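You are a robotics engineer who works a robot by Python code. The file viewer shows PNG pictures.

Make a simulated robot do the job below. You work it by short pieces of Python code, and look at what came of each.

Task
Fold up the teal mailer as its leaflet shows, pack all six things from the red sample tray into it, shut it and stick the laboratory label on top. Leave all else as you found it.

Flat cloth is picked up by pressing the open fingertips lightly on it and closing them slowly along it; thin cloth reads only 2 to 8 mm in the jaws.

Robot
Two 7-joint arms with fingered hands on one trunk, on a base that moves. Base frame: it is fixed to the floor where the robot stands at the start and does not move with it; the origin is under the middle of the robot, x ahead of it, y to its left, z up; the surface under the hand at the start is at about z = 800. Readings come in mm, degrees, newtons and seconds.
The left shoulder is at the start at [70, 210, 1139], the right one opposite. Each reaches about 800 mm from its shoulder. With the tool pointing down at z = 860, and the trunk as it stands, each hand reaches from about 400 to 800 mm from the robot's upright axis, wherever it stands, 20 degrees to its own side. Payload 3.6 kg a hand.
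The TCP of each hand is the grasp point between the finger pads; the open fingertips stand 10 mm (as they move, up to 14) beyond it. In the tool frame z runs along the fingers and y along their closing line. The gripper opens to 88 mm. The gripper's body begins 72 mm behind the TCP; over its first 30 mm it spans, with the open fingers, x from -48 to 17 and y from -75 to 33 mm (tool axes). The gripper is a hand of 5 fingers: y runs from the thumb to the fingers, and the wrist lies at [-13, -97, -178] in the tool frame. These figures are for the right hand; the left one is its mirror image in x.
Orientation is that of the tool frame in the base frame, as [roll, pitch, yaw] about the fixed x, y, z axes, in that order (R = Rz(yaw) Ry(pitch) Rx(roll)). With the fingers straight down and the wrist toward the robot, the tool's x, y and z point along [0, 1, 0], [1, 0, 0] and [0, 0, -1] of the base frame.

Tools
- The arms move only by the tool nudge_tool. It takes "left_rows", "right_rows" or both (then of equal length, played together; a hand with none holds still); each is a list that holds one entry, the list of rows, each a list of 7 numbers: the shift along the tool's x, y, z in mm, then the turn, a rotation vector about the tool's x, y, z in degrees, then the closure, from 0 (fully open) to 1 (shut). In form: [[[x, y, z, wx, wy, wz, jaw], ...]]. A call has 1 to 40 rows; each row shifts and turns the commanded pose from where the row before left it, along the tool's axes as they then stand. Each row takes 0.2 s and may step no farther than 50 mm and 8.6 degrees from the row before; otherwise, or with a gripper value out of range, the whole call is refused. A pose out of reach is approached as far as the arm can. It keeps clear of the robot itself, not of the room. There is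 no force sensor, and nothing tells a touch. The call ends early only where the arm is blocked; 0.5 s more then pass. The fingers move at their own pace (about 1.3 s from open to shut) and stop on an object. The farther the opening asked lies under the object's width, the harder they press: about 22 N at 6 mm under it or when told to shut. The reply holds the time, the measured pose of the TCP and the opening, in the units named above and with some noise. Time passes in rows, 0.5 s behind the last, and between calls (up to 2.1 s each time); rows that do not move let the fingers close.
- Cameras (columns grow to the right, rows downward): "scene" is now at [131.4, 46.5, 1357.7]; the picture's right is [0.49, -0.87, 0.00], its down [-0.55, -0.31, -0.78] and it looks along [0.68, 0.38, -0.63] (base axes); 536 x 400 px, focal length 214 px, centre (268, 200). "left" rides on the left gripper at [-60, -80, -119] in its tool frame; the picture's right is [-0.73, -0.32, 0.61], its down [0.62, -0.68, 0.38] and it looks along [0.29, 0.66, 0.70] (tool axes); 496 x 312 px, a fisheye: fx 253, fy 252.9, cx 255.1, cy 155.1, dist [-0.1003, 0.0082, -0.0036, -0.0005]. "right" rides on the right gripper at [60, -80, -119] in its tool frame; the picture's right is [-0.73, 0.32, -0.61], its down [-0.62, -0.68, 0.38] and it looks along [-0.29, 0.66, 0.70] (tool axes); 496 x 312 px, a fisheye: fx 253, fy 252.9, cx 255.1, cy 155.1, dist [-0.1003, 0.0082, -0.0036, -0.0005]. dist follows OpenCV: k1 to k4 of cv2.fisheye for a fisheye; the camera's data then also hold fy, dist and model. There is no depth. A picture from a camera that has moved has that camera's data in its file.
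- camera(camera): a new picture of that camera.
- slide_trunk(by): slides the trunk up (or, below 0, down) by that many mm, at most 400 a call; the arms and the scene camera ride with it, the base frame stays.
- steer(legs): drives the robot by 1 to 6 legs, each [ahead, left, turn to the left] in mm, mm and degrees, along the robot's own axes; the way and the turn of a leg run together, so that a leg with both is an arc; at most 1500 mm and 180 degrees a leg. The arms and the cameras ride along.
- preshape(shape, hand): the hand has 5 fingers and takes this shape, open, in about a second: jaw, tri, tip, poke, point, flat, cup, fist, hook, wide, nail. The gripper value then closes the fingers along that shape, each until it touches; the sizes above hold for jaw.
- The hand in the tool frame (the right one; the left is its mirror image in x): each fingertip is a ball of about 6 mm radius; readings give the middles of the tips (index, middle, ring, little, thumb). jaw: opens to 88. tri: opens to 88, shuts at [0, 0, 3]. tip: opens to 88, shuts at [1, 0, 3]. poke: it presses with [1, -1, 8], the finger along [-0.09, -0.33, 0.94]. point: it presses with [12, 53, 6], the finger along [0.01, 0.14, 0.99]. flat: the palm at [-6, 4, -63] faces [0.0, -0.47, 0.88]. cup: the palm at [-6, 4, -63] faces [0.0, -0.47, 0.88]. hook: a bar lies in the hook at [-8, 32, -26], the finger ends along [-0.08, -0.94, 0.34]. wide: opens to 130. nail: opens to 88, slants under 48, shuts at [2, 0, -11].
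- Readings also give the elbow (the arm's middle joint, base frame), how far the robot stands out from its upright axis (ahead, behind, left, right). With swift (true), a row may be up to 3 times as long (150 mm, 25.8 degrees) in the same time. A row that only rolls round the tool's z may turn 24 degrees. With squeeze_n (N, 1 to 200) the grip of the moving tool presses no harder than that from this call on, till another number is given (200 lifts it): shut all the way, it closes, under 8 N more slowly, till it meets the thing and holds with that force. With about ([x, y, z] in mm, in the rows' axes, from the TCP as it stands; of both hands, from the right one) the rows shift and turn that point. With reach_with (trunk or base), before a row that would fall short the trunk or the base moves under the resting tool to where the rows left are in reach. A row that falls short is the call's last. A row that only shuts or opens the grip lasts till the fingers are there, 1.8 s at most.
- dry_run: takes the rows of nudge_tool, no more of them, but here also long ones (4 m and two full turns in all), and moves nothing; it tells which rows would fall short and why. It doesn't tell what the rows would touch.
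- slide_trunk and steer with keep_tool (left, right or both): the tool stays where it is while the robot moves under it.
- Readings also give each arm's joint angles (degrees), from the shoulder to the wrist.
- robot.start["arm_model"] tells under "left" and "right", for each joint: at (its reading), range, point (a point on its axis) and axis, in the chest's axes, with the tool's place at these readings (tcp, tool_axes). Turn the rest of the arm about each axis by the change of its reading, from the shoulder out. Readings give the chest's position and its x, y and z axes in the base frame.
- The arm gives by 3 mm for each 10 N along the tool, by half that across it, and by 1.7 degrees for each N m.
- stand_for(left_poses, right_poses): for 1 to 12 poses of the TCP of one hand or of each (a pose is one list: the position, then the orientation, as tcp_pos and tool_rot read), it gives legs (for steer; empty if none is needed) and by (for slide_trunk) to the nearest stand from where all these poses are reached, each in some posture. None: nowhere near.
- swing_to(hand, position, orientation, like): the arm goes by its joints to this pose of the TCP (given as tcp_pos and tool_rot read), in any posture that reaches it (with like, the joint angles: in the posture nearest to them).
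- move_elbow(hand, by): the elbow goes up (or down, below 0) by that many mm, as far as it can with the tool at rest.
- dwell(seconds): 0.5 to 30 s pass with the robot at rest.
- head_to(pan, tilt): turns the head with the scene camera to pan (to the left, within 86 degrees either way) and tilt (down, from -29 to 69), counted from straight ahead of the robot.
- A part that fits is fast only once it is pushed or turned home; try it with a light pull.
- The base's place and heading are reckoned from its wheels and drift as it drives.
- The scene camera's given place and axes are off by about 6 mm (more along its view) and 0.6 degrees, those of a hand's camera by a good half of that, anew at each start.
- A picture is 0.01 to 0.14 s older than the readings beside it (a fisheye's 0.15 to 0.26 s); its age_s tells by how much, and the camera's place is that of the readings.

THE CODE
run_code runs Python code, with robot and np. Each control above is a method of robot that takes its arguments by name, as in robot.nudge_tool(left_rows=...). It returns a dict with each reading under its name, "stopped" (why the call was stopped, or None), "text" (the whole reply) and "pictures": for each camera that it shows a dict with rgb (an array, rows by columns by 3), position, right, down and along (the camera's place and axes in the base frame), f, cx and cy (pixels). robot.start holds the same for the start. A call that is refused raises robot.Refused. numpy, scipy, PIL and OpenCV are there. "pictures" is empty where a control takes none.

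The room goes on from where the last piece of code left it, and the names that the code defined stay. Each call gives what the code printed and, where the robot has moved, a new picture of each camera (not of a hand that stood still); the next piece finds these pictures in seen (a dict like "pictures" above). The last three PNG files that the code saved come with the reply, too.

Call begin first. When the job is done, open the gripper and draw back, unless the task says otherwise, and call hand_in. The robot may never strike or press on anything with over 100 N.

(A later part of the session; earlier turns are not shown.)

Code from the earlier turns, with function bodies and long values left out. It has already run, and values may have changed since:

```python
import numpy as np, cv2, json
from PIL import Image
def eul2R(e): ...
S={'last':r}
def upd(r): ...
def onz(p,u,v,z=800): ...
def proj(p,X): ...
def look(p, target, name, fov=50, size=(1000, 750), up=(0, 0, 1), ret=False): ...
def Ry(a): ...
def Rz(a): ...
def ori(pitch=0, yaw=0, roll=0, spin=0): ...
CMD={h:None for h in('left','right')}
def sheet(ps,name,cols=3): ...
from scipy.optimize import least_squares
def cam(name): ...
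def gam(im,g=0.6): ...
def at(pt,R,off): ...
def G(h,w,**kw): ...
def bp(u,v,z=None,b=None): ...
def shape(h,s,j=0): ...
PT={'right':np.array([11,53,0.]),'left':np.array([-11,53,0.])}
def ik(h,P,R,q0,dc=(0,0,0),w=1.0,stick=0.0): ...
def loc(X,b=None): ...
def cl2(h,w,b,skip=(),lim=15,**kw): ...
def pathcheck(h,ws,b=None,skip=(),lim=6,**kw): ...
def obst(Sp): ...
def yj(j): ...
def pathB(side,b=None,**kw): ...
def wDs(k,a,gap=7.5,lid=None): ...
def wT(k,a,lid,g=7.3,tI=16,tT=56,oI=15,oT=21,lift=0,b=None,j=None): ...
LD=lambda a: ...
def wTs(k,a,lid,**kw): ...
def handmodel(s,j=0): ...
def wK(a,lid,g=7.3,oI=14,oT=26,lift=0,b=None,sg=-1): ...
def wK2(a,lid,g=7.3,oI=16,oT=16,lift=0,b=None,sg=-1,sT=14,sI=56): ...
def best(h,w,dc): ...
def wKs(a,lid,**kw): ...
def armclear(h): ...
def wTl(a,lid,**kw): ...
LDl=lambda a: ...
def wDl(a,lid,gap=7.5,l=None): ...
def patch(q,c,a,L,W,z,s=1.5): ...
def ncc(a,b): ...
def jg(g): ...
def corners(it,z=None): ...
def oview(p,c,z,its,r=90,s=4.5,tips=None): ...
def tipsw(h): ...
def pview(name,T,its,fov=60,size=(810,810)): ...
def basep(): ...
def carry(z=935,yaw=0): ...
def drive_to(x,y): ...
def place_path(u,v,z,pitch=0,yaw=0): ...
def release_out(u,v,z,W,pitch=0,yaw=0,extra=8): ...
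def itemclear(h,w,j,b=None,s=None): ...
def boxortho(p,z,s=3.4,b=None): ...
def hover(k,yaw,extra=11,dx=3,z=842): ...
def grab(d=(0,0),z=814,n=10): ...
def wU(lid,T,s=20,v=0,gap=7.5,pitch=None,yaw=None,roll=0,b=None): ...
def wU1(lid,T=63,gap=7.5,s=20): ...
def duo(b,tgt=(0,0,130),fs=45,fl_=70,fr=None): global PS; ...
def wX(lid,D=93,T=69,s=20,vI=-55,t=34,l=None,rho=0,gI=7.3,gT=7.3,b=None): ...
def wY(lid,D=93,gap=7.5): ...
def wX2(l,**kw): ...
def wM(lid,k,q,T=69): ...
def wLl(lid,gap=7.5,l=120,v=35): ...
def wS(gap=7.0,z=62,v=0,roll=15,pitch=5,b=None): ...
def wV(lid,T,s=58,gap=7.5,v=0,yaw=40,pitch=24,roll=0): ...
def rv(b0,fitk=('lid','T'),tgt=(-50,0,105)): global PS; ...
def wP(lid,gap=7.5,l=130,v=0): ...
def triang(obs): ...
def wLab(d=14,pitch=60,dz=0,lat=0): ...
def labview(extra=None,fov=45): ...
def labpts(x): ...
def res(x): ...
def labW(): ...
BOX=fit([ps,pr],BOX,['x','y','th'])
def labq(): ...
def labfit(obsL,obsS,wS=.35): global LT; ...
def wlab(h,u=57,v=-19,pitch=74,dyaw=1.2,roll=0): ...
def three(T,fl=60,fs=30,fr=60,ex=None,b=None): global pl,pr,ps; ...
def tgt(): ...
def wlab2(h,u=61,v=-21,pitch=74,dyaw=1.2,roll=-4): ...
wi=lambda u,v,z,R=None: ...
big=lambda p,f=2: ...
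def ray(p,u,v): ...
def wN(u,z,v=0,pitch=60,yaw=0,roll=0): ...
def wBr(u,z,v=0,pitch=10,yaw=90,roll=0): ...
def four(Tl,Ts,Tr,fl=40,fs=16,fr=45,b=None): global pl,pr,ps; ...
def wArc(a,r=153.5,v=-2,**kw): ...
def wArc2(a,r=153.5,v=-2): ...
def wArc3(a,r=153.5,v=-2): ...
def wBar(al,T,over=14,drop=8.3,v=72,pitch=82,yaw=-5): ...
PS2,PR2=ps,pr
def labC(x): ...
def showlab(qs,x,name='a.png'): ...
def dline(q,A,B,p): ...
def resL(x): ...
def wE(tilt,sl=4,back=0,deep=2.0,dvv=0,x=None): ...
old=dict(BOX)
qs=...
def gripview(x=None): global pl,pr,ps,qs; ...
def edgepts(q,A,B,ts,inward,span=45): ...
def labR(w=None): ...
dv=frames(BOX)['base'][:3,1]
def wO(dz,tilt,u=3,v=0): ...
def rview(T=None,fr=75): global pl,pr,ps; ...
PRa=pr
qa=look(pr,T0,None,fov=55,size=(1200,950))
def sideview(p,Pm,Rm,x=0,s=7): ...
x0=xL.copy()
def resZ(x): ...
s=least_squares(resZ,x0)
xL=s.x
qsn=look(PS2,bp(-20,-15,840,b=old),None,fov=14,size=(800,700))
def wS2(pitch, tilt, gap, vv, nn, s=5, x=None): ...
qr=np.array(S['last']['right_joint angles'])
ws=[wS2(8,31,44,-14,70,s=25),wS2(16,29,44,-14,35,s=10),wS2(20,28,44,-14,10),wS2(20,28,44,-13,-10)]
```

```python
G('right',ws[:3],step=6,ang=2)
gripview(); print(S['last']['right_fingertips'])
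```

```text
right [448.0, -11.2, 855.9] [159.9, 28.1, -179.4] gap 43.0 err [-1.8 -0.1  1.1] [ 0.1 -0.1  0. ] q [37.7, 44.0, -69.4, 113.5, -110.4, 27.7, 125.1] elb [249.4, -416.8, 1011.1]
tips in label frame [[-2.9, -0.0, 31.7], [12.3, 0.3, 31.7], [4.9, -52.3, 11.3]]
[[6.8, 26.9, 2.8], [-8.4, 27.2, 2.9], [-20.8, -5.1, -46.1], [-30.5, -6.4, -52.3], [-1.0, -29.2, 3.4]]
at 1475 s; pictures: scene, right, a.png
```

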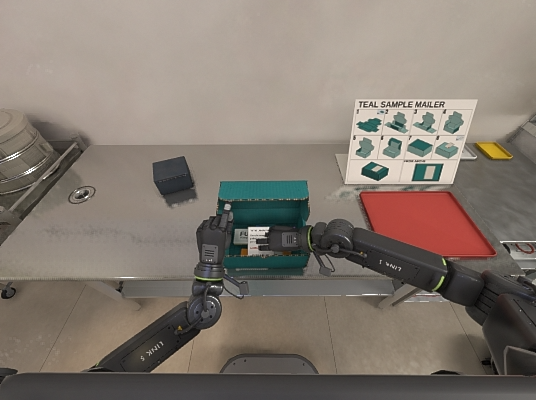

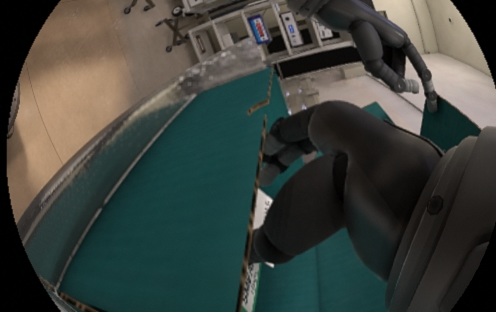

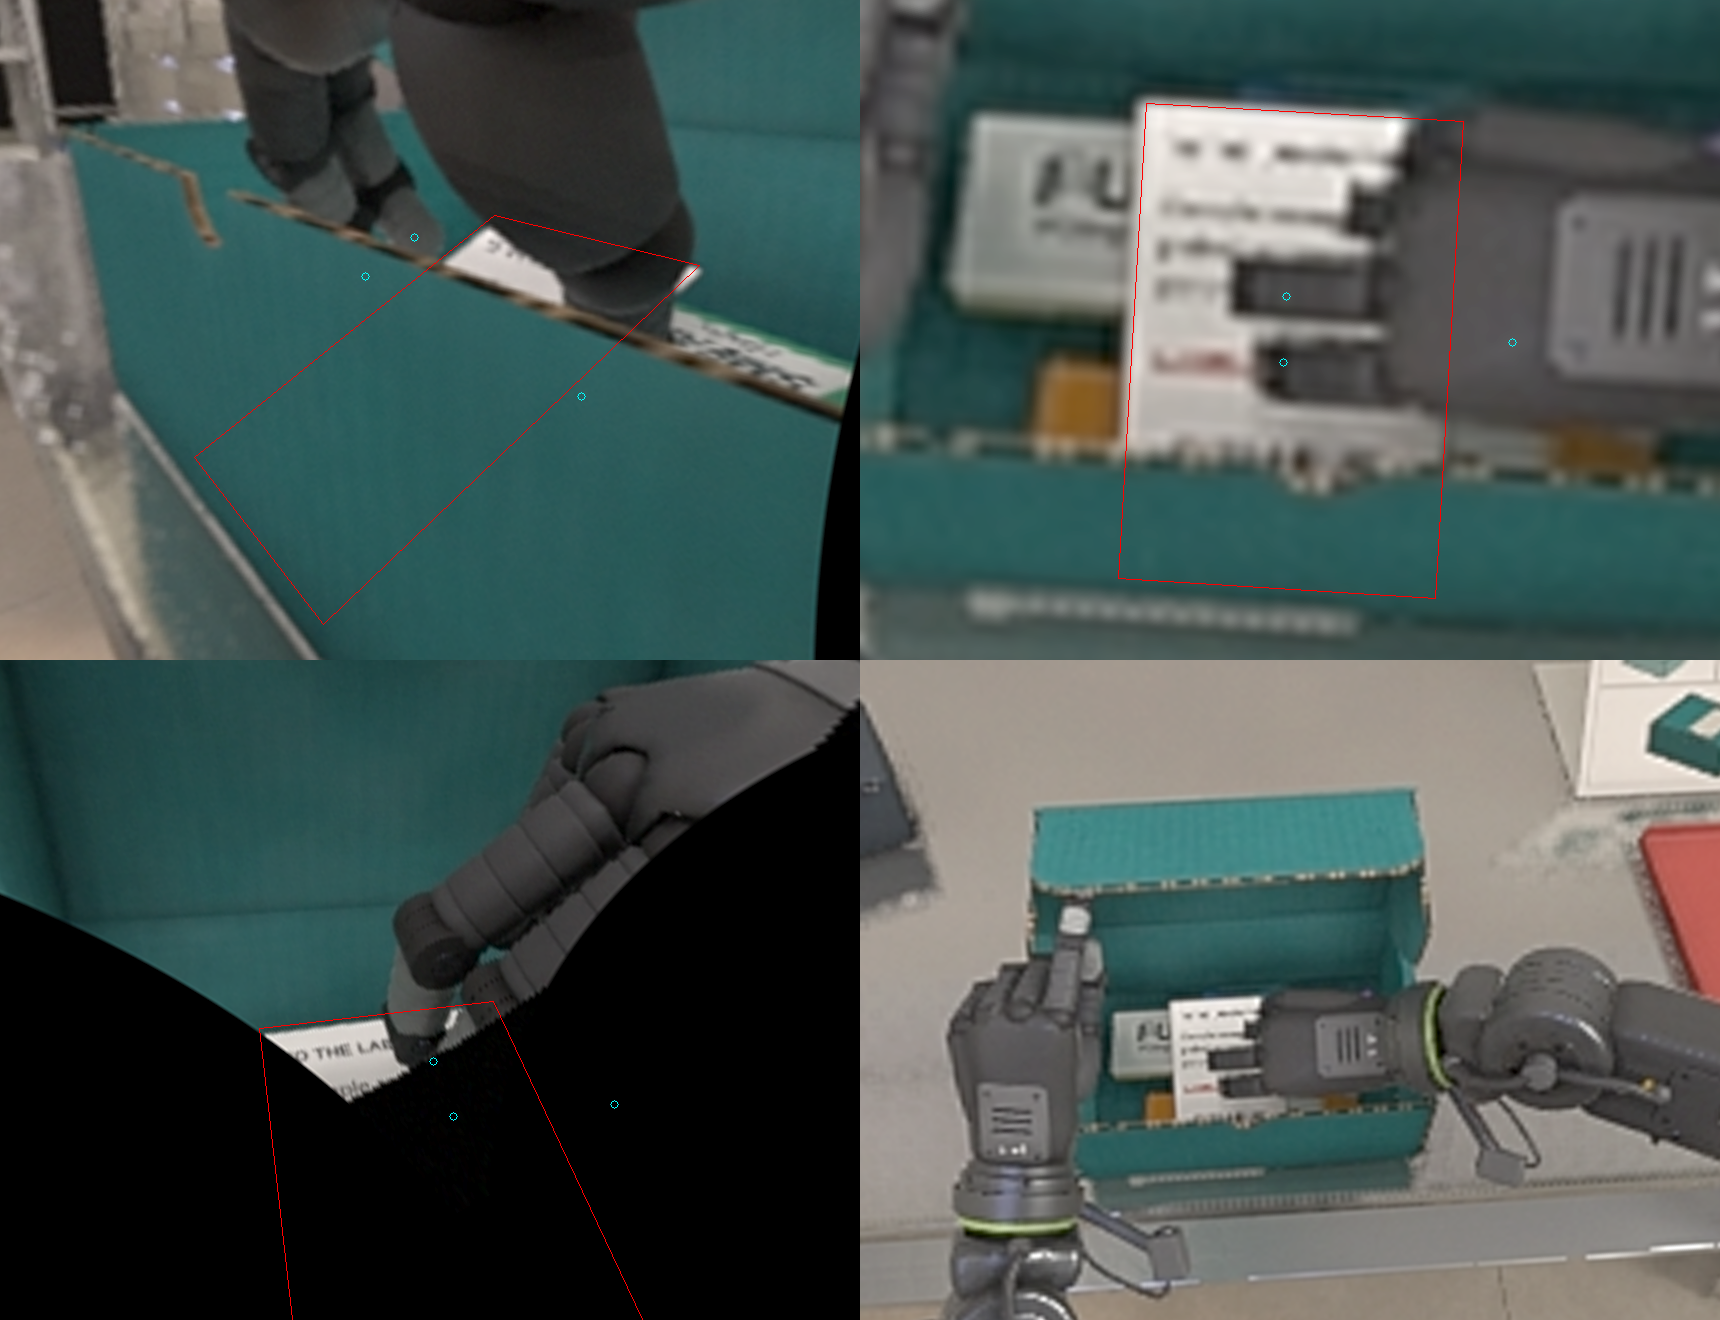

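```python
G('right',[wS2(20,28,44,-13,-12.5)],step=3,ang=2)
C,Rl,c=labC(xL); print(((tipsw('right')[[0,1,4]]-c)@Rl).round(1).tolist())
ws=[wS2(20,28,44,0,-12.5),wS2(22,28,44,6,-5,s=8),wS2(25,28,44,12,7,s=13)]
pathcheck('right',ws,lim=10,j=jg(44))
G('right',ws,step=2.5,ang=1)
gripview(); print(S['last']['right_fingertips'])
```

```text
right [459.5, -11.1, 836.4] [159.9, 28.1, -179.4] gap 43.0 err [-0.9 -0.9  1.5] [ 0.1 -0.1  0. ] q [37.7, 42.2, -70.6, 108.5, -105.6, 25.8, 118.6] elb [251.5, -408.2, 1006.2]
[[-1.9, 0.2, 9.1], [13.3, 0.5, 9.1], [5.9, -52.1, -11.3]]
right path 4 steps; worst [((0.3, 'DR', 'wrist2'), 3), ((0.8, 'DR', 'wrist2'), 2), ((1.3, 'DR', 'wrist2'), 1), ((3.6, 'DR', 'wrist2'), 0)]
right [457.7, 12.5, 856.9] [155.0, 27.7, -179.2] gap 43.0 err [ 0.6 -1.2 -0.7] [-0.   0.3  0.2] q [38.7, 40.0, -69.7, 108.5, -98.7, 25.8, 113.9] elb [257.8, -396.7, 1002.1]
tips in label frame [[6.4, 22.9, 30.5], [21.6, 23.2, 30.4], [14.1, -27.4, 5.5]]
[[6.8, 26.9, 2.8], [-8.4, 27.2, 2.9], [-20.8, -5.1, -46.1], [-30.5, -6.4, -52.3], [-1.0, -29.2, 3.4]]
at 1482 s; pictures: scene, right, left, a.png
```

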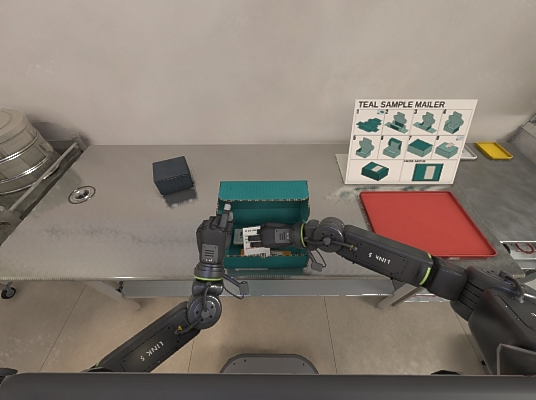

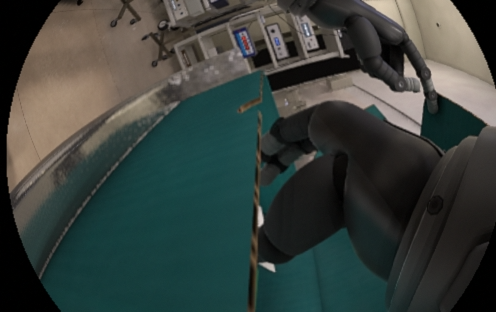

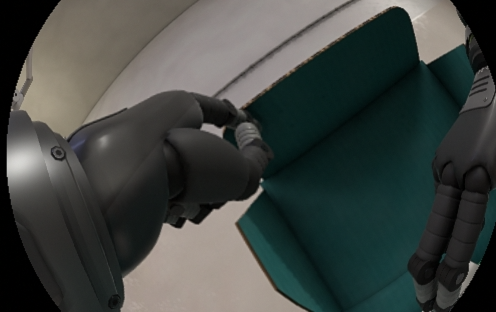

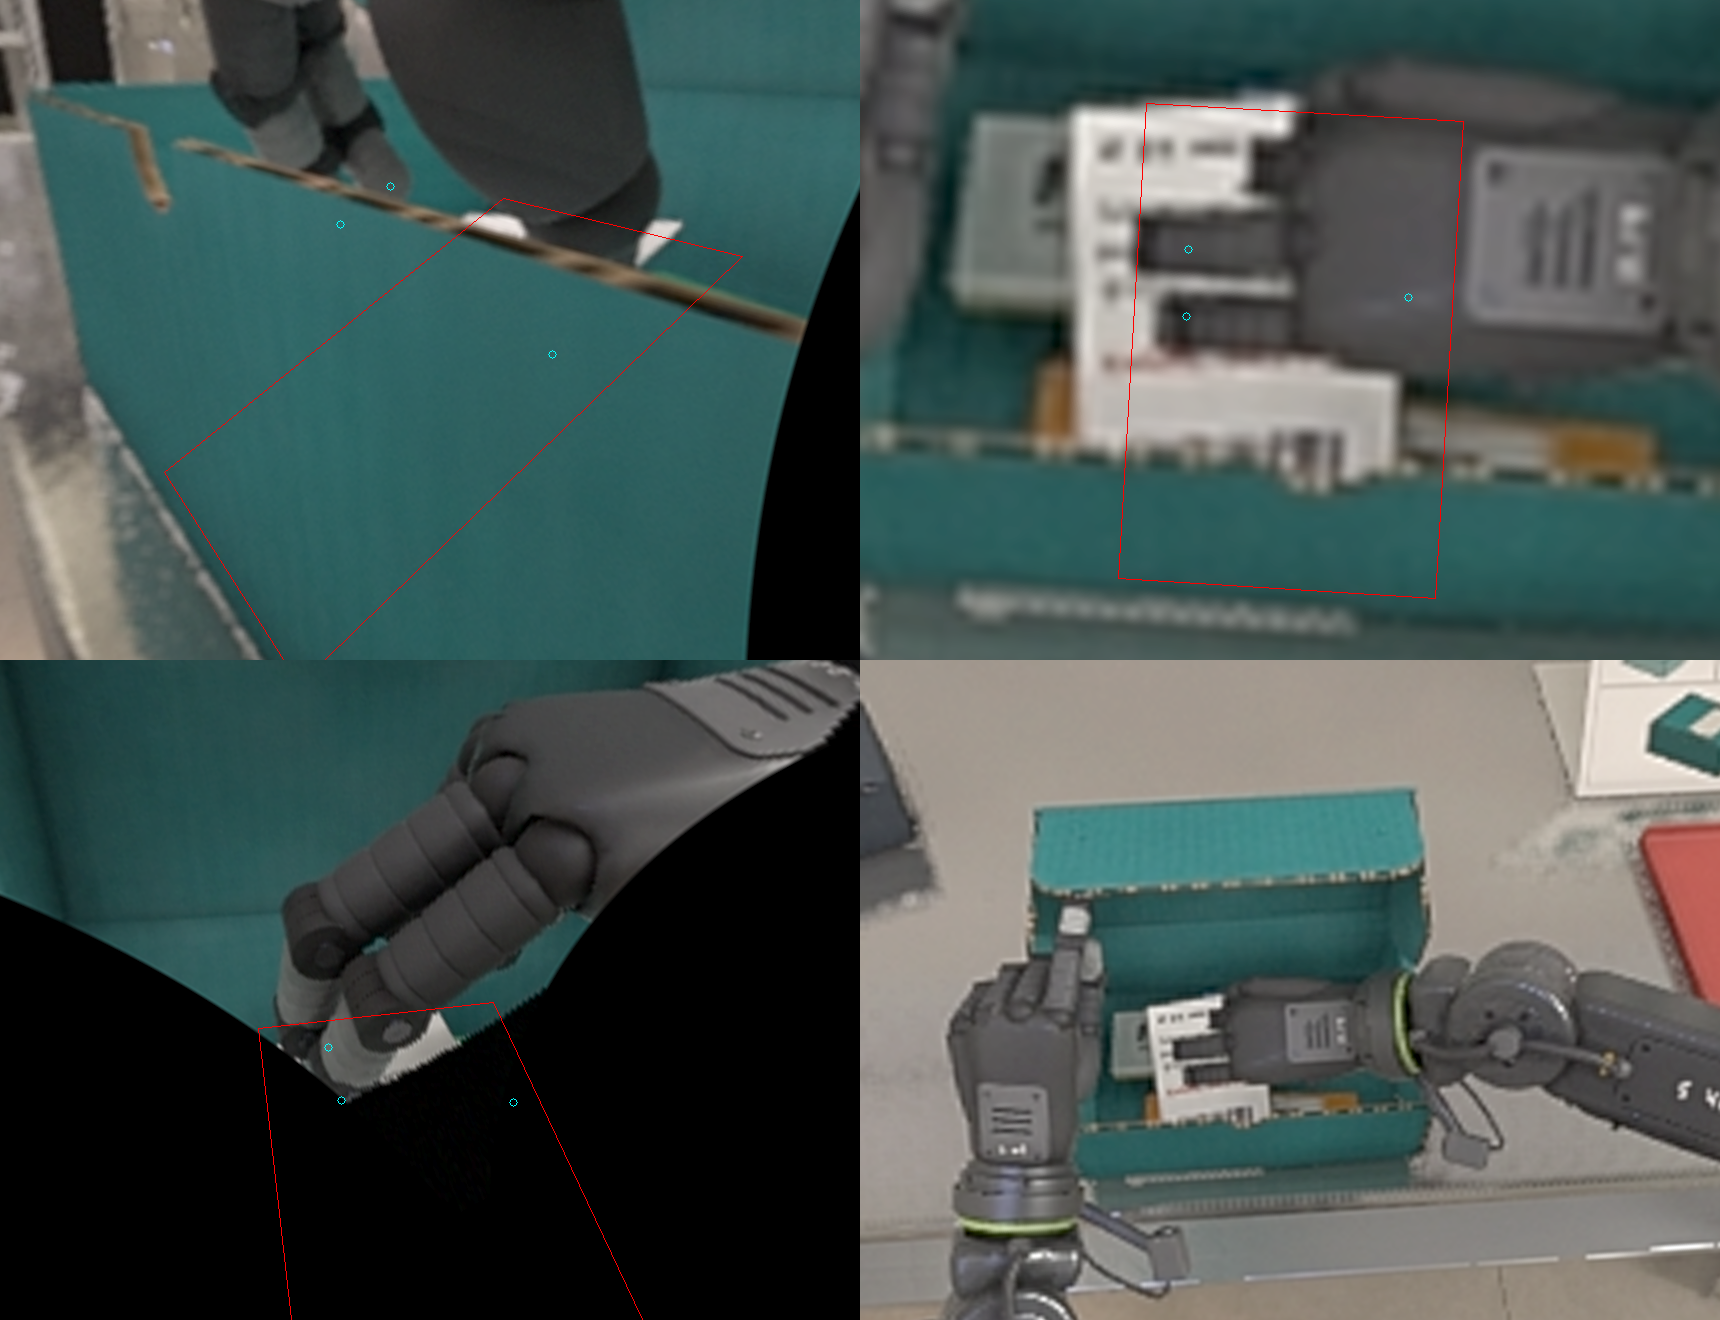

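```python
xA=xL.copy(); q0,q1,q2,_=qs
X,e=triang([(q0,(682,221)),(q2,(440,1012-660))]); print(loc(X),e)
def resZ(x):
    C=labC(x)[0]
    e=list(proj(q0,C[2])-(682,221))+[dline(q0,C[2],C[3],(466,214)),dline(q0,C[1],C[2],(642,264))]
    e+=[.6*v for v in list(proj(q1,C[3])-(1071-860+8,109+3))+[dline(q1,C[2],C[3],(1292-860+8,96+3)),dline(q1,C[0],C[3],(1080-860+8,440)),dline(q1,C[1],C[2],(1398-860+4,380)),dline(q1,C[1],C[2],(1398-860+4,455))]]
    e+=[dline(q2,C[2],C[3],(280,1045-660)),dline(q2,C[1],C[2],(458,1043-660))]
    return np.r_[e,(x-xA)*np.array([.3,.05,.3,.05,.5,.05])]
s=least_squares(resZ,xA); xB=s.x; print(xB.round(1),s.fun.round(1)); print([loc(c).round(1) for c in labC(xB)[0]])
C,Rl,c=labC(xB); print('tips',((tipsw('right')[[0,1,4]]-c)@Rl).round(1).tolist())
showlab([q0,q1,q2],xB)
```

```text
[27.8 -8.9 58.8] [array([-5.4, 12.8]), array([-0.1, -9. ])]
[-21.1  23.8  28.4   6.5  27.4 -10.6] [-0.6  1.7  3.5 -0.6 -2.2  1.1  0.4 -1.1  2.  -0.2 -6.5 -2.5  0.9  0.6 -0.7  0.3 -0.4 -0.5]
[array([-72.4,  55.6,  -4. ]), array([-70.3, -19.4,   8.4]), array([30.3, -8. , 60.8]), array([28.2, 67. , 48.5])]
tips [[5.6, 5.9, 34.9], [20.8, 4.6, 34.8], [8.2, -41.7, 4.2]]
at 1482 s; pictures: a.png
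```

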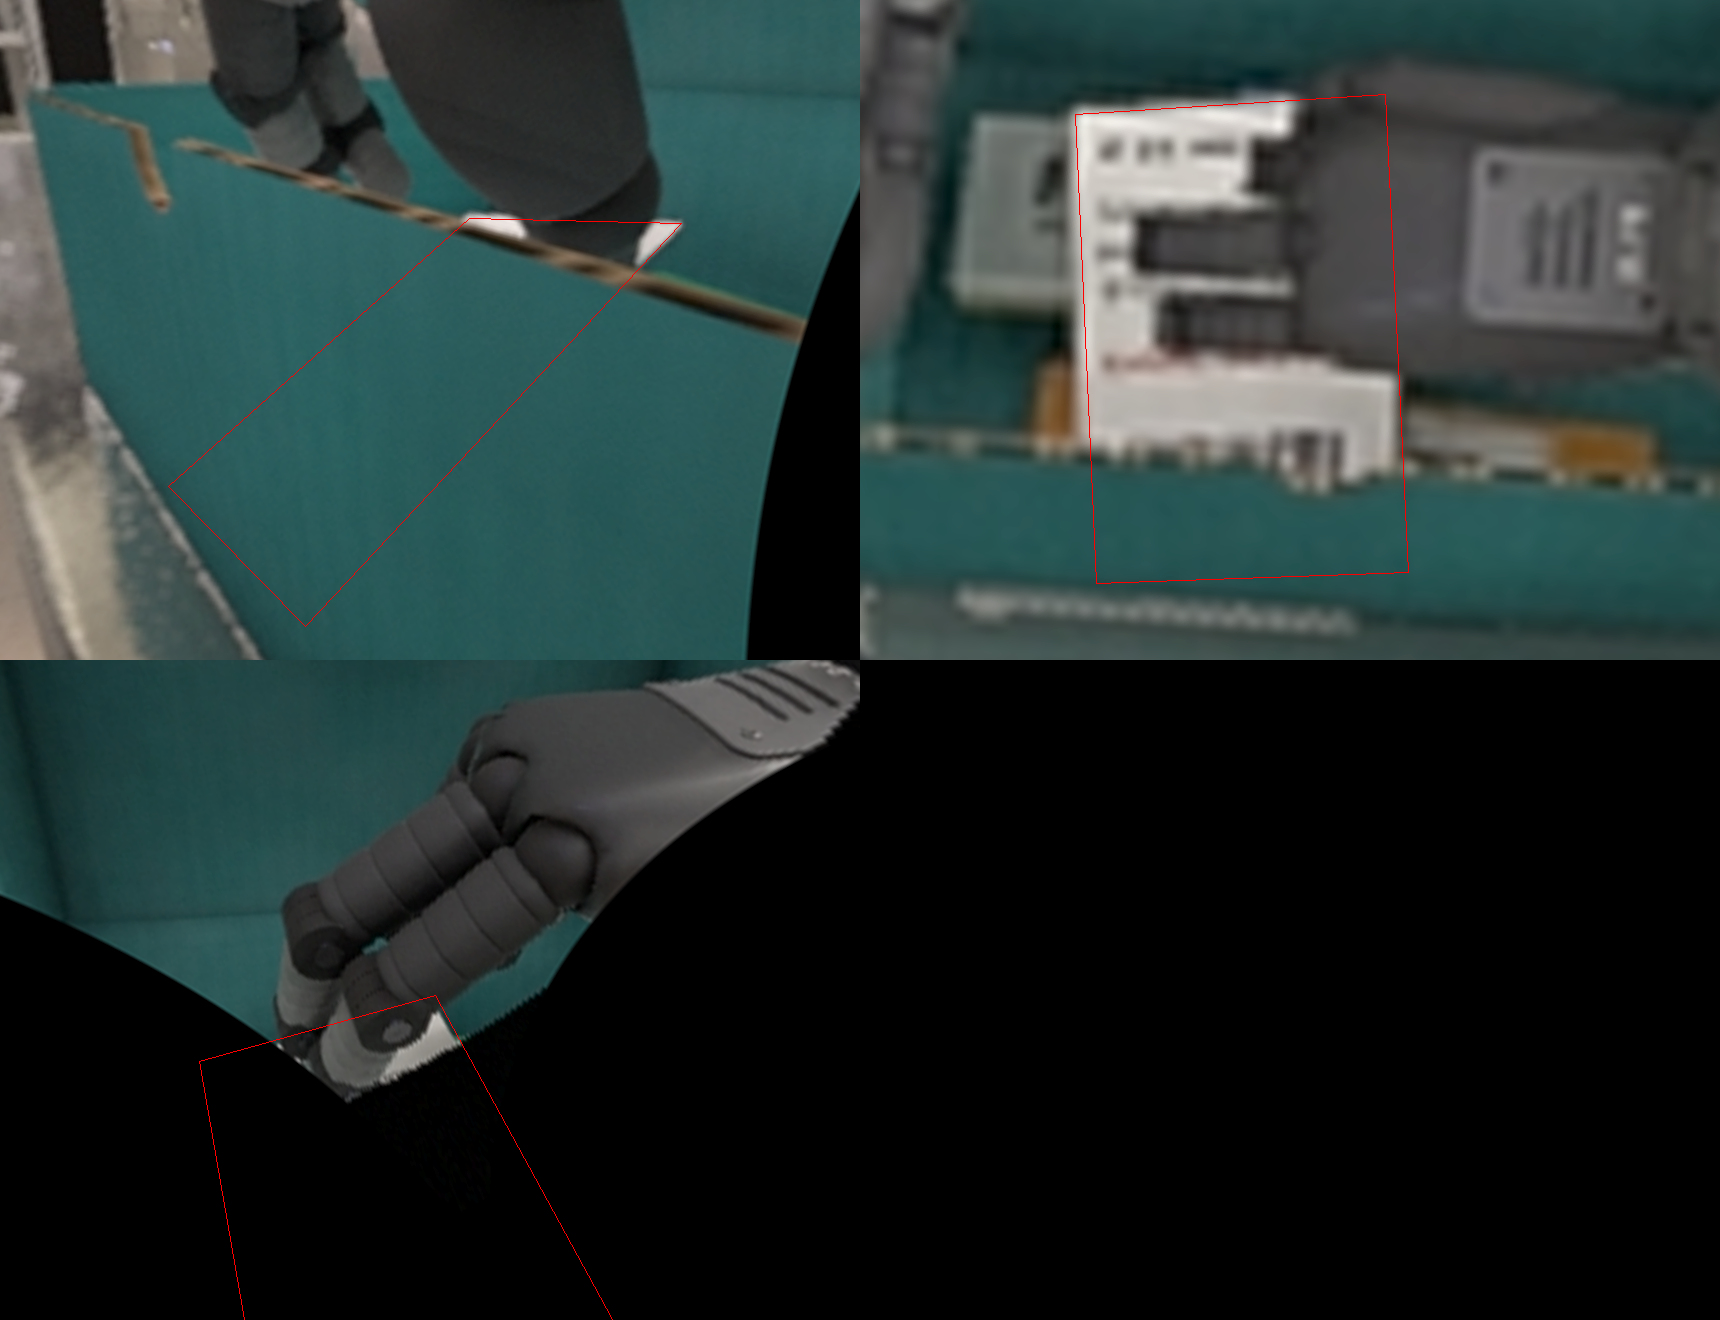

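```python
ws=[wS2(24,29,44,2,9,s=10),wS2(14,31,44,-6,45,s=18),wO(103,32,-1)]
pathcheck('right',ws,lim=8,j=jg(44))
G('right',ws,step=6,ang=2)
pr=cam('right'); ps=cam('scene'); T0=bp(-20,15,835); qa=look(pr,T0,None,fov=50,size=(1100,850)); qb=look(ps,T0,None,fov=22,size=(1100,850))
showlab([qa,qb],xB)
```

```text
right path 7 steps; worst []
right [449.6, -0.5, 934.1] [-179.4, 31.8, -179.6] gap 43.0 err [-0.2 -2.3  1.9] [ 0.   0.2 -0.2] q [43.3, 33.0, -63.1, 127.7, -142.0, 66.8, 158.6] elb [287.7, -366.2, 1008.5]
at 1485 s; pictures: scene, right, left
```

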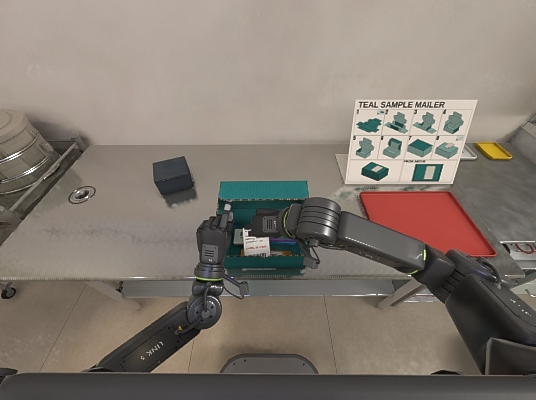

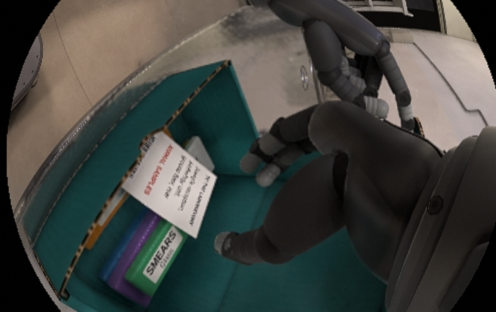

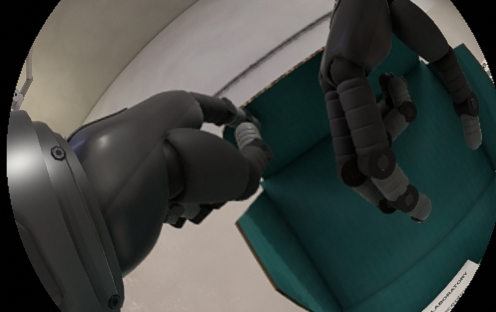

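```python
showlab([qa,qb],xB,'c.png')
Image.open('c.png').save('a.png')
```

```text
at 1485 s; pictures: none, as the robot has not moved
```

```python
qa=look(pr,T0,None,fov=50,size=(940,760)); qb=look(ps,T0,None,fov=20,size=(940,760))
showlab([qa,qb],xB,'a.png')
```

```text
at 1485 s; pictures: a.png
```

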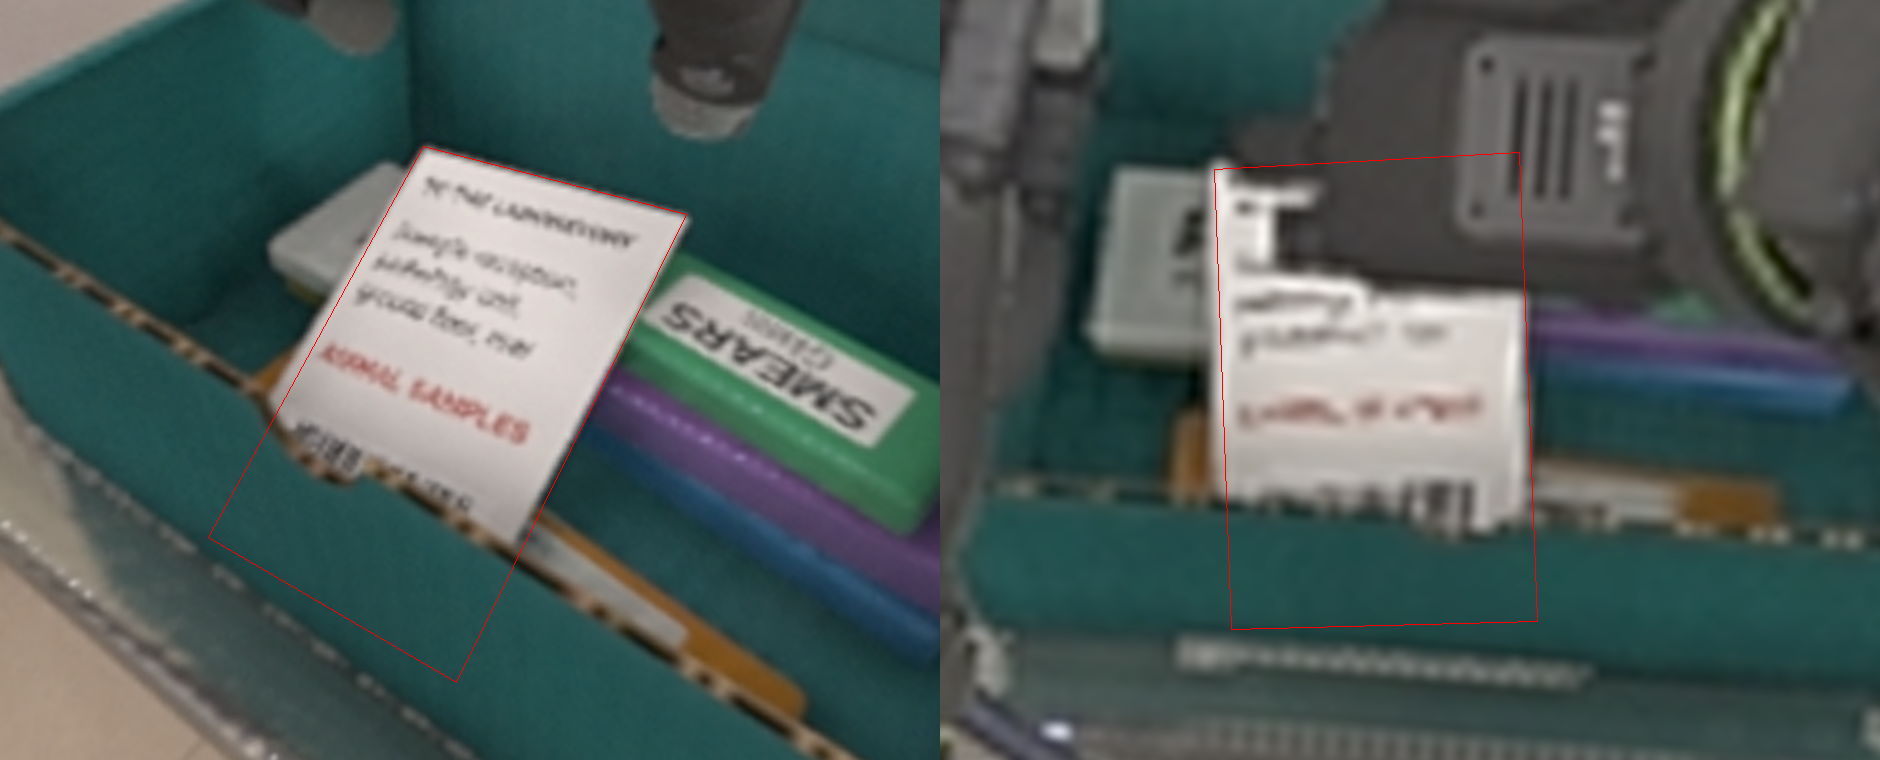

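```python
G('right',[(CMD['right'][0]+dv*-12+[0,0,6],CMD['right'][1],jg(76))],step=6)
r=upd(robot.dwell(seconds=0.8)); print(r['right_finger_gap'],r['right_fingertips'])
pl=cam('left'); Pm=np.array(r['right_tcp_pos']); Rm=eul2R(r['right_tool_rot']); print((np.array(pl['position'])-Pm)@Rm)
sheet([sideview(pl,Pm,Rm,x=7,s=6.5),sideview(pl,Pm,Rm,x=0,s=6.5)],'a.png',2)
```

```text
right [450.1, -10.5, 939.1] [-179.4, 31.8, -179.5] gap 76.0 err [ 0.1 -0.3  0.9] [ 0.   0.2 -0.1] q [43.5, 35.0, -61.7, 128.9, -139.9, 66.7, 157.8] elb [288.2, -375.5, 1012.3]
76.3 [[7.1, 43.8, 2.8], [-8.4, 43.7, 3.2], [-20.8, -5.1, -46.1], [-30.5, -6.4, -52.3], [0.4, -44.6, 3.1]]
[112.3  65.8 -53.9]
at 1487 s; pictures: scene, right, left, a.png
```

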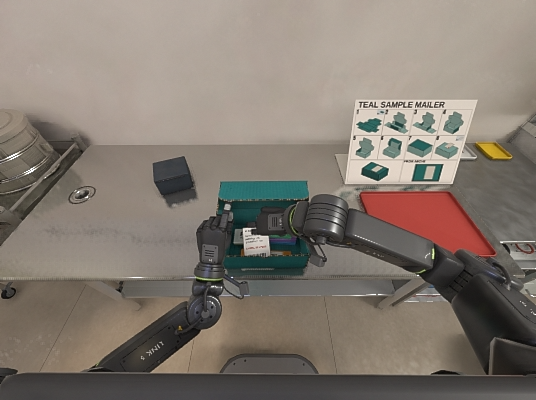

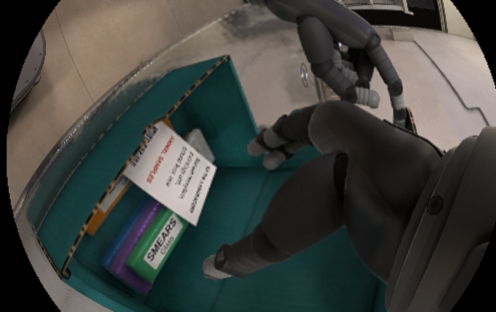

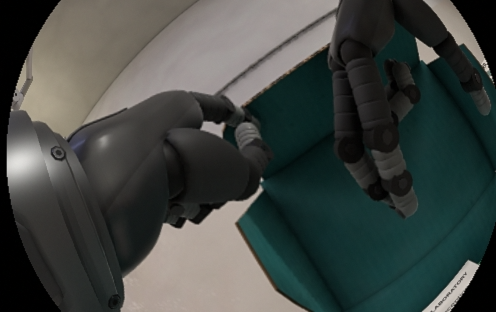

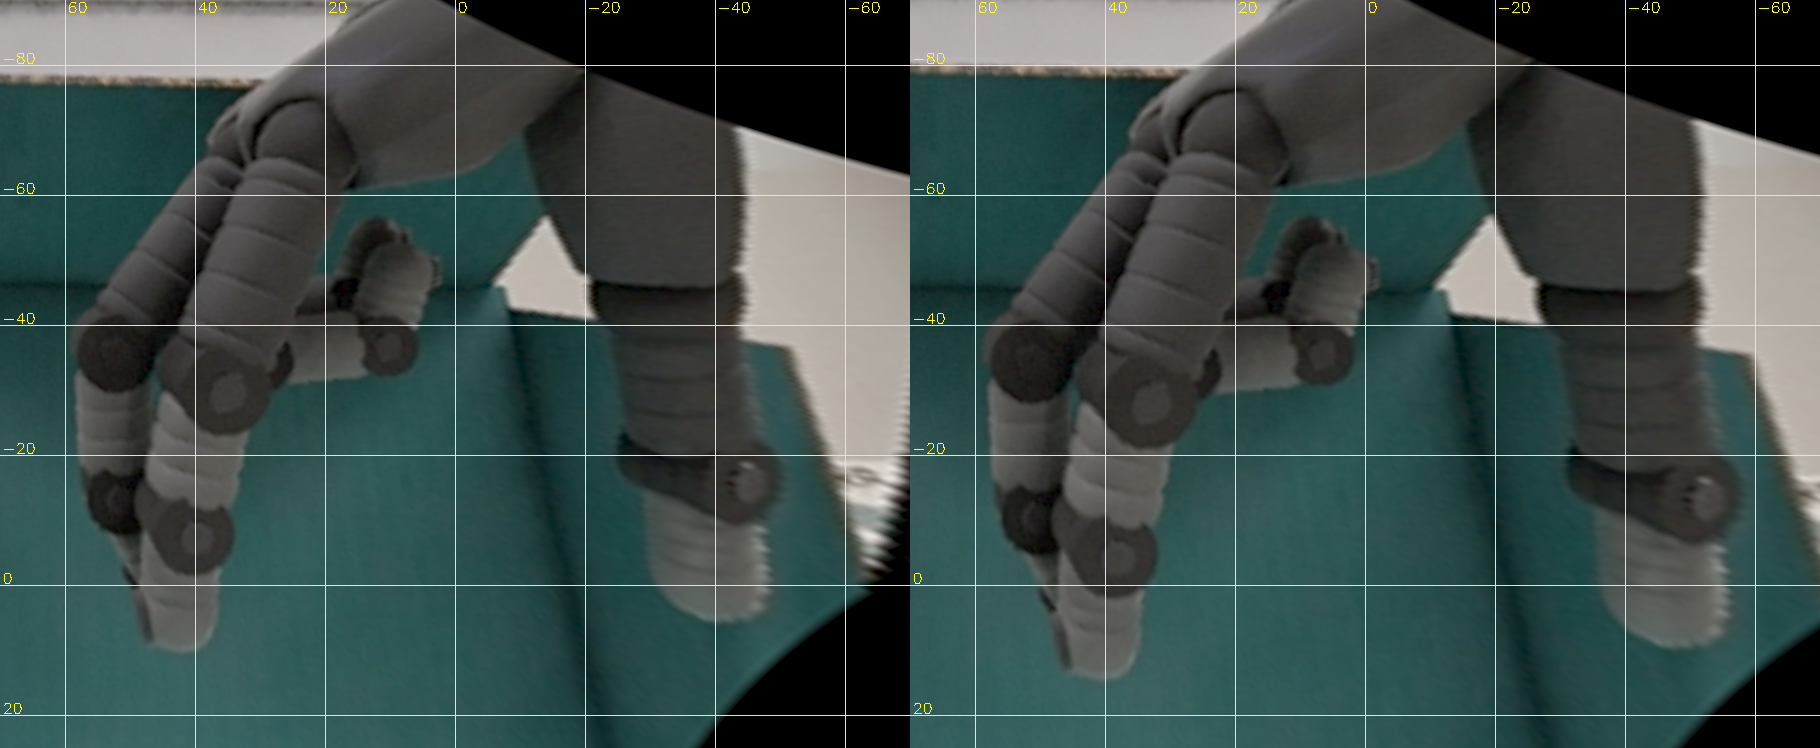

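```python
qa0=look(PRa,bp(-20,-5,835),None,fov=55,size=(1200,950))
for nm,pa,pb in (('FUR top front left',(275,288),(152,322)),('orange top rear left',(322,402),(236,410)),('orange top rear right',(900,762),(838,490)),('FUR top rear left',(403,183),(178,170))):
    X,e=triang([(qa0,pa),(qb,pb)]); print(nm,loc(X).round(1),e)
qa=look(pr,T0,None,fov=50,size=(940,760))
x0=xB.copy()
def resZ(x):
    C=labC(x)[0]
    e=list(proj(qa,C[3])-(423,146))+list(proj(qa,C[2])-(689,214))+[dline(qa,C[0],C[3],(272,405)),dline(qa,C[1],C[2],(513,540))]
    e+=[.5*v for v in [dline(qb,C[0],C[3],(272+6,495)),dline(qb,C[1],C[2],(588+3,505)),dline(qb,C[1],C[2],(586+3,300))]]
    return np.r_[e,(x-x0)*np.array([1,.3,.5,.5,1,.5])]
s=least_squares(resZ,x0); xB=s.x; print(xB.round(1),s.fun.round(1)); print([loc(c).round(1) for c in labC(xB)[0]])
```

```text
FUR top front left [-4.  96.4 22.6] [array([ 2.7, -3.2]), array([-1. ,  3.8])]
orange top rear left [-17.6  74.6   6.4] [array([-0.5,  0.6]), array([ 0.1, -0.7])]
orange top rear right [-32.7 -77.1  12.8] [array([-0.7,  0.7]), array([ 0.3, -0.7])]
FUR top rear left [42.  95.1 23.8] [array([-0.1,  0.1]), array([ 0.1, -0.1])]
[-23.   23.9  31.1   5.1  25.9 -11. ] [ 2.3 -1.  -2.6  0.2  0.8 -1.7 -2.5  0.9  1.8 -1.9  0.   1.3 -0.7 -1.5 -0.2]
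[array([-74.2,  56.8,  -0.3]), array([-73.9, -18.1,  12.7]), array([28.2, -9. , 62.5]), array([28. , 65.9, 49.4])]
at 1487 s; pictures: none, as the robot has not moved
```

```python
for vc in (-30,-38,-44):
    xx=np.array([-24.2,vc,31,0,28,0.])
    for tilt,sl in ((26,0),(28,3),(31,5)):
        w=wE(tilt,sl,deep=7.5,x=xx); q,e,m,_=ik('right',*w,np.array(S['last']['right_joint angles']))
        T=w[0]+np.array([[7,47,3],[-7,47,3],[0,-48,3]])@w[1].T
        print(vc,tilt,sl,'m%.0f'%m,cl2('right',w,BOX,lim=10,j=jg(84)),[loc(t).round().tolist() for t in T])
def wPu(v,z,u=-21,tilt=27,pitch=0): return at(bp(u,v,801+z),Rz(BOX['th'])@Ry(-tilt)@ori(pitch,90),PT['right'])
for v in (74,50,20,0):
    for pitch in (0,10): print(v,pitch,cl2('right',wPu(v,24.5,pitch=pitch),BOX,lim=12,s='point',j=0))
```

```text
-30 26 0 m24 [(6.9, 'F', 'palm'), (8.3, 'DR', 'wrist2')] [[-27.0, 17.0, 21.0], [-14.0, 17.0, 27.0], [-21.0, -78.0, 24.0]]
-30 28 3 m24 [(7.4, 'F', 'palm')] [[-24.0, 17.0, 22.0], [-12.0, 17.0, 29.0], [-18.0, -78.0, 25.0]]
-30 31 5 m20 [(5.6, 'F', 'palm')] [[-22.0, 17.0, 23.0], [-10.0, 17.0, 30.0], [-16.0, -78.0, 26.0]]
-38 26 0 m24 [(6.9, 'F', 'palm')] [[-27.0, 9.0, 21.0], [-14.0, 9.0, 27.0], [-21.0, -86.0, 24.0]]
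-38 28 3 m24 [(7.4, 'F', 'palm')] [[-24.0, 9.0, 22.0], [-12.0, 9.0, 29.0], [-18.0, -86.0, 25.0]]
-38 31 5 m21 [(5.6, 'F', 'palm')] [[-22.0, 9.0, 23.0], [-10.0, 9.0, 30.0], [-16.0, -86.0, 26.0]]
-44 26 0 m25 [(6.9, 'F', 'palm')] [[-27.0, 3.0, 21.0], [-14.0, 3.0, 27.0], [-21.0, -92.0, 24.0]]
-44 28 3 m25 [(7.4, 'F', 'palm')] [[-24.0, 3.0, 22.0], [-12.0, 3.0, 29.0], [-18.0, -92.0, 25.0]]
-44 31 5 m22 [(5.6, 'F', 'palm')] [[-22.0, 3.0, 23.0], [-10.0, 3.0, 30.0], [-16.0, -92.0, 26.0]]
74 0 [(6.2, 'T', 'wrist2')]
74 10 [(-16.5, 'DR', 'wrist2'), (11.5, 'F', 'cam')]
50 0 [(3.6, 'DR', 'wrist2'), (7.9, 'T', 'wrist2')]
50 10 [(-15.8, 'DR', 'wrist2'), (10.0, 'DR', 'wrist'), (11.5, 'F', 'cam')]
20 0 [(3.2, 'DR', 'wrist2')]
20 10 [(3.0, 'DR', 'wrist'), (3.8, 'DR', 'wrist2'), (4.6, 'IR', 'wrist'), (4.6, 'MR', 'wrist'), (6.4, 'SR', 'wrist')]
0 0 [(7.1, 'DR', 'wrist'), (11.8, 'DR', 'wrist2')]
0 10 [(0.8, 'IR', 'palm'), (0.8, 'MR', 'palm'), (2.3, 'DR', 'wrist'), (3.0, 'SR', 'palm'), (3.9, 'MR', 'wrist')]
at 1487 s; pictures: none, as the robot has not moved
```

```python
shape('right','point')
def wPu2(v,h=0,u=-21.5,z=24.5,tilt=30): return wPu(v,z+h*np.cos(np.radians(tilt)),u-h*np.sin(np.radians(tilt)),tilt)
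ws=[wPu(45,95,-38,31),wPu2(66,45),wPu2(75,22),wPu2(75,0)]
pathcheck('right',ws+[wPu2(3)],lim=14)
G('right',ws+[wPu2(3)],step=8,ang=2,dry=True)
```

```text
right point [[12.3, 51.7, -0.5], [-8.8, -6.7, -48.5], [-21.2, -8.4, -52.6], [-30.9, -7.8, -56.1], [14.3, 25.4, -22.8]] None
right path 15 steps; worst [((8.0, 'F', 'thb'), 6), ((8.9, 'DR', 'wrist2'), 12), ((9.3, 'F', 'thb'), 7), ((10.1, 'DR', 'wrist2'), 11)]
26 rows: ['every row is in reach']
at 1490 s; pictures: scene, right
```

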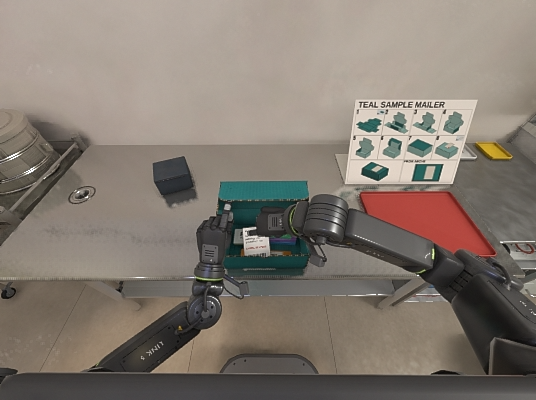

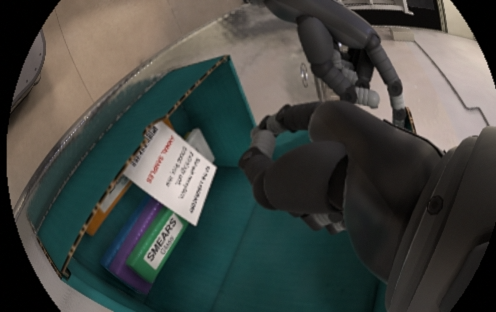

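```python
G('right',ws,step=6,ang=2)
def pview2(x):
    global pl,ps,pr,qs
    ps=cam('scene'); pr=cam('right'); T0=bp(-20,10,835); ims=[]
    qs=[look(pr,T0,None,fov=70,size=(940,720)),look(ps,T0,None,fov=24,size=(940,720))]
    for q in qs:
        im=gam(q['rgb'],.75).copy(); cv2.polylines(im,[np.round(proj(q,labC(x)[0])).astype(np.int32)],True,(255,0,0),1)
        cv2.circle(im,tuple(np.round(proj(q,tipsw('right')[0])).astype(int)),4,(0,255,255),1); ims.append(im)
    sheet(ims,'a.png',2); print(loc(tipsw('right')[0]).round(1))
pview2(xB)
```

```text
right [467.6, 25.3, 831.9] [-179.9, 30.1, -179.1] gap 80.3 err [-0.5 -0.2  0.9] [-0.1 -0.1 -0.2] q [36.6, 27.9, -68.1, 110.7, -147.5, 52.7, 152.2] elb [269.9, -342.4, 974.8]
[-23.3  73.5  25.1]
at 1495 s; pictures: scene, right, a.png
```

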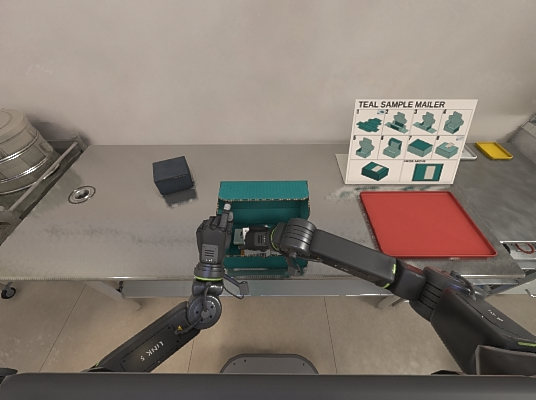

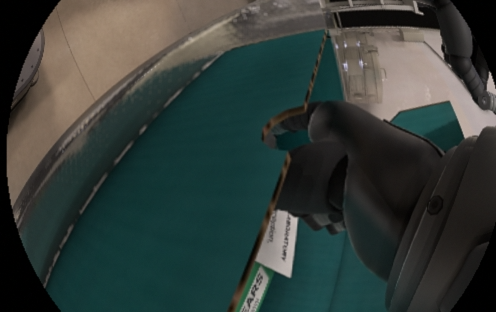

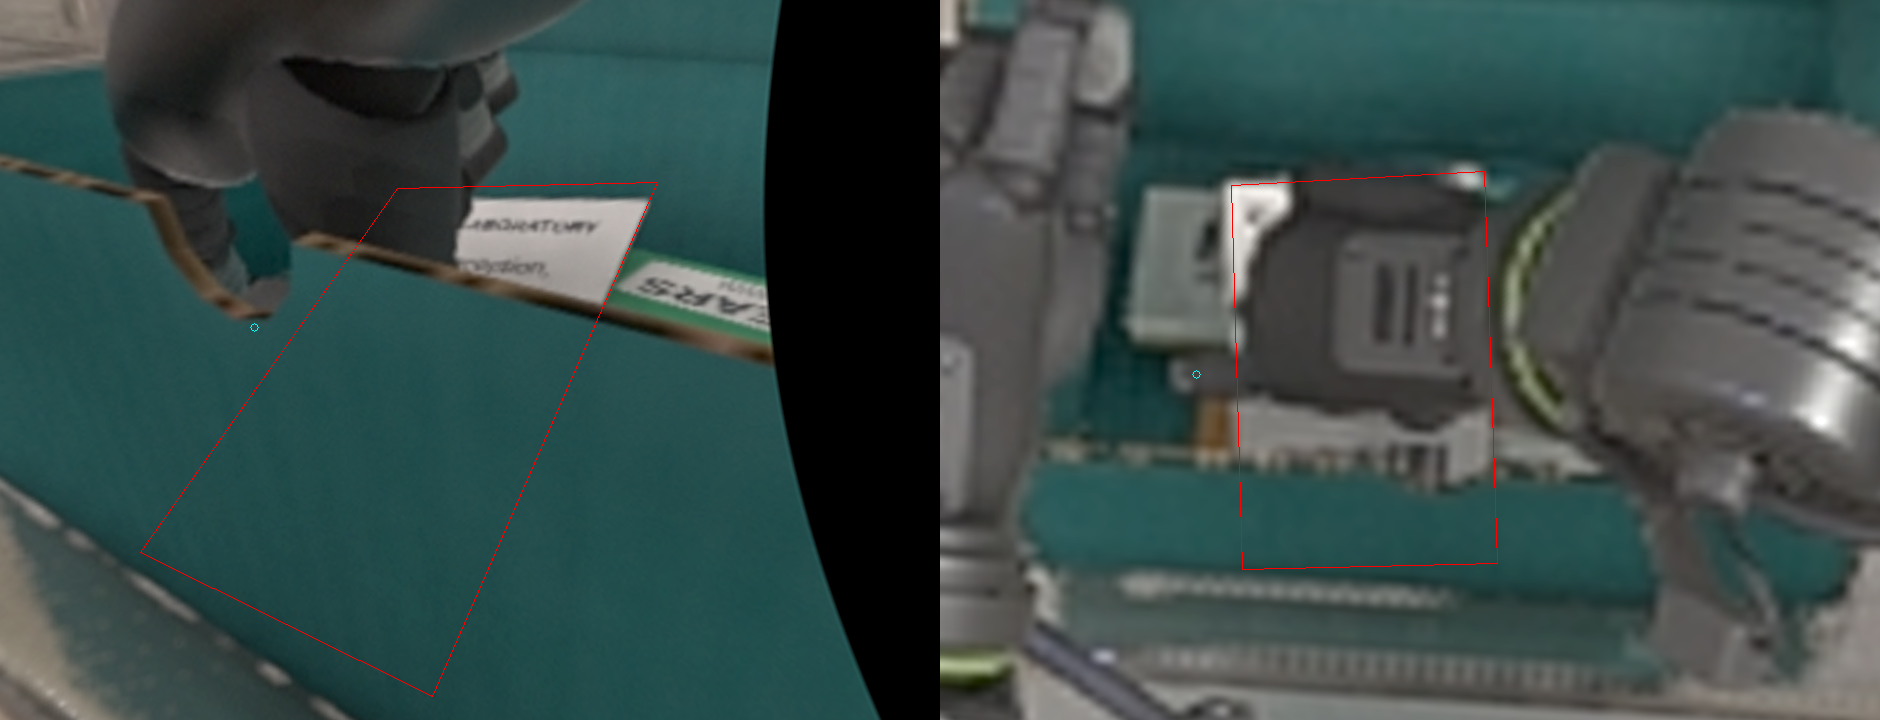

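```python
G('right',[wPu2(74,0,u=-20,z=22),wPu2(60,0,u=-20,z=22),wPu2(38,0,u=-20,z=24)],step=3,ang=2)
pview2(xB)
```

```text
right [470.4, -11.9, 830.9] [-179.9, 30.1, -179.2] gap 80.3 err [ 0.1 -0.5  0.4] [-0.1 -0.1 -0.3] q [36.7, 34.6, -67.6, 113.3, -143.5, 49.5, 150.1] elb [262.5, -372.4, 986.7]
[-21.   36.3  24.1]
at 1499 s; pictures: scene, right, a.png
```

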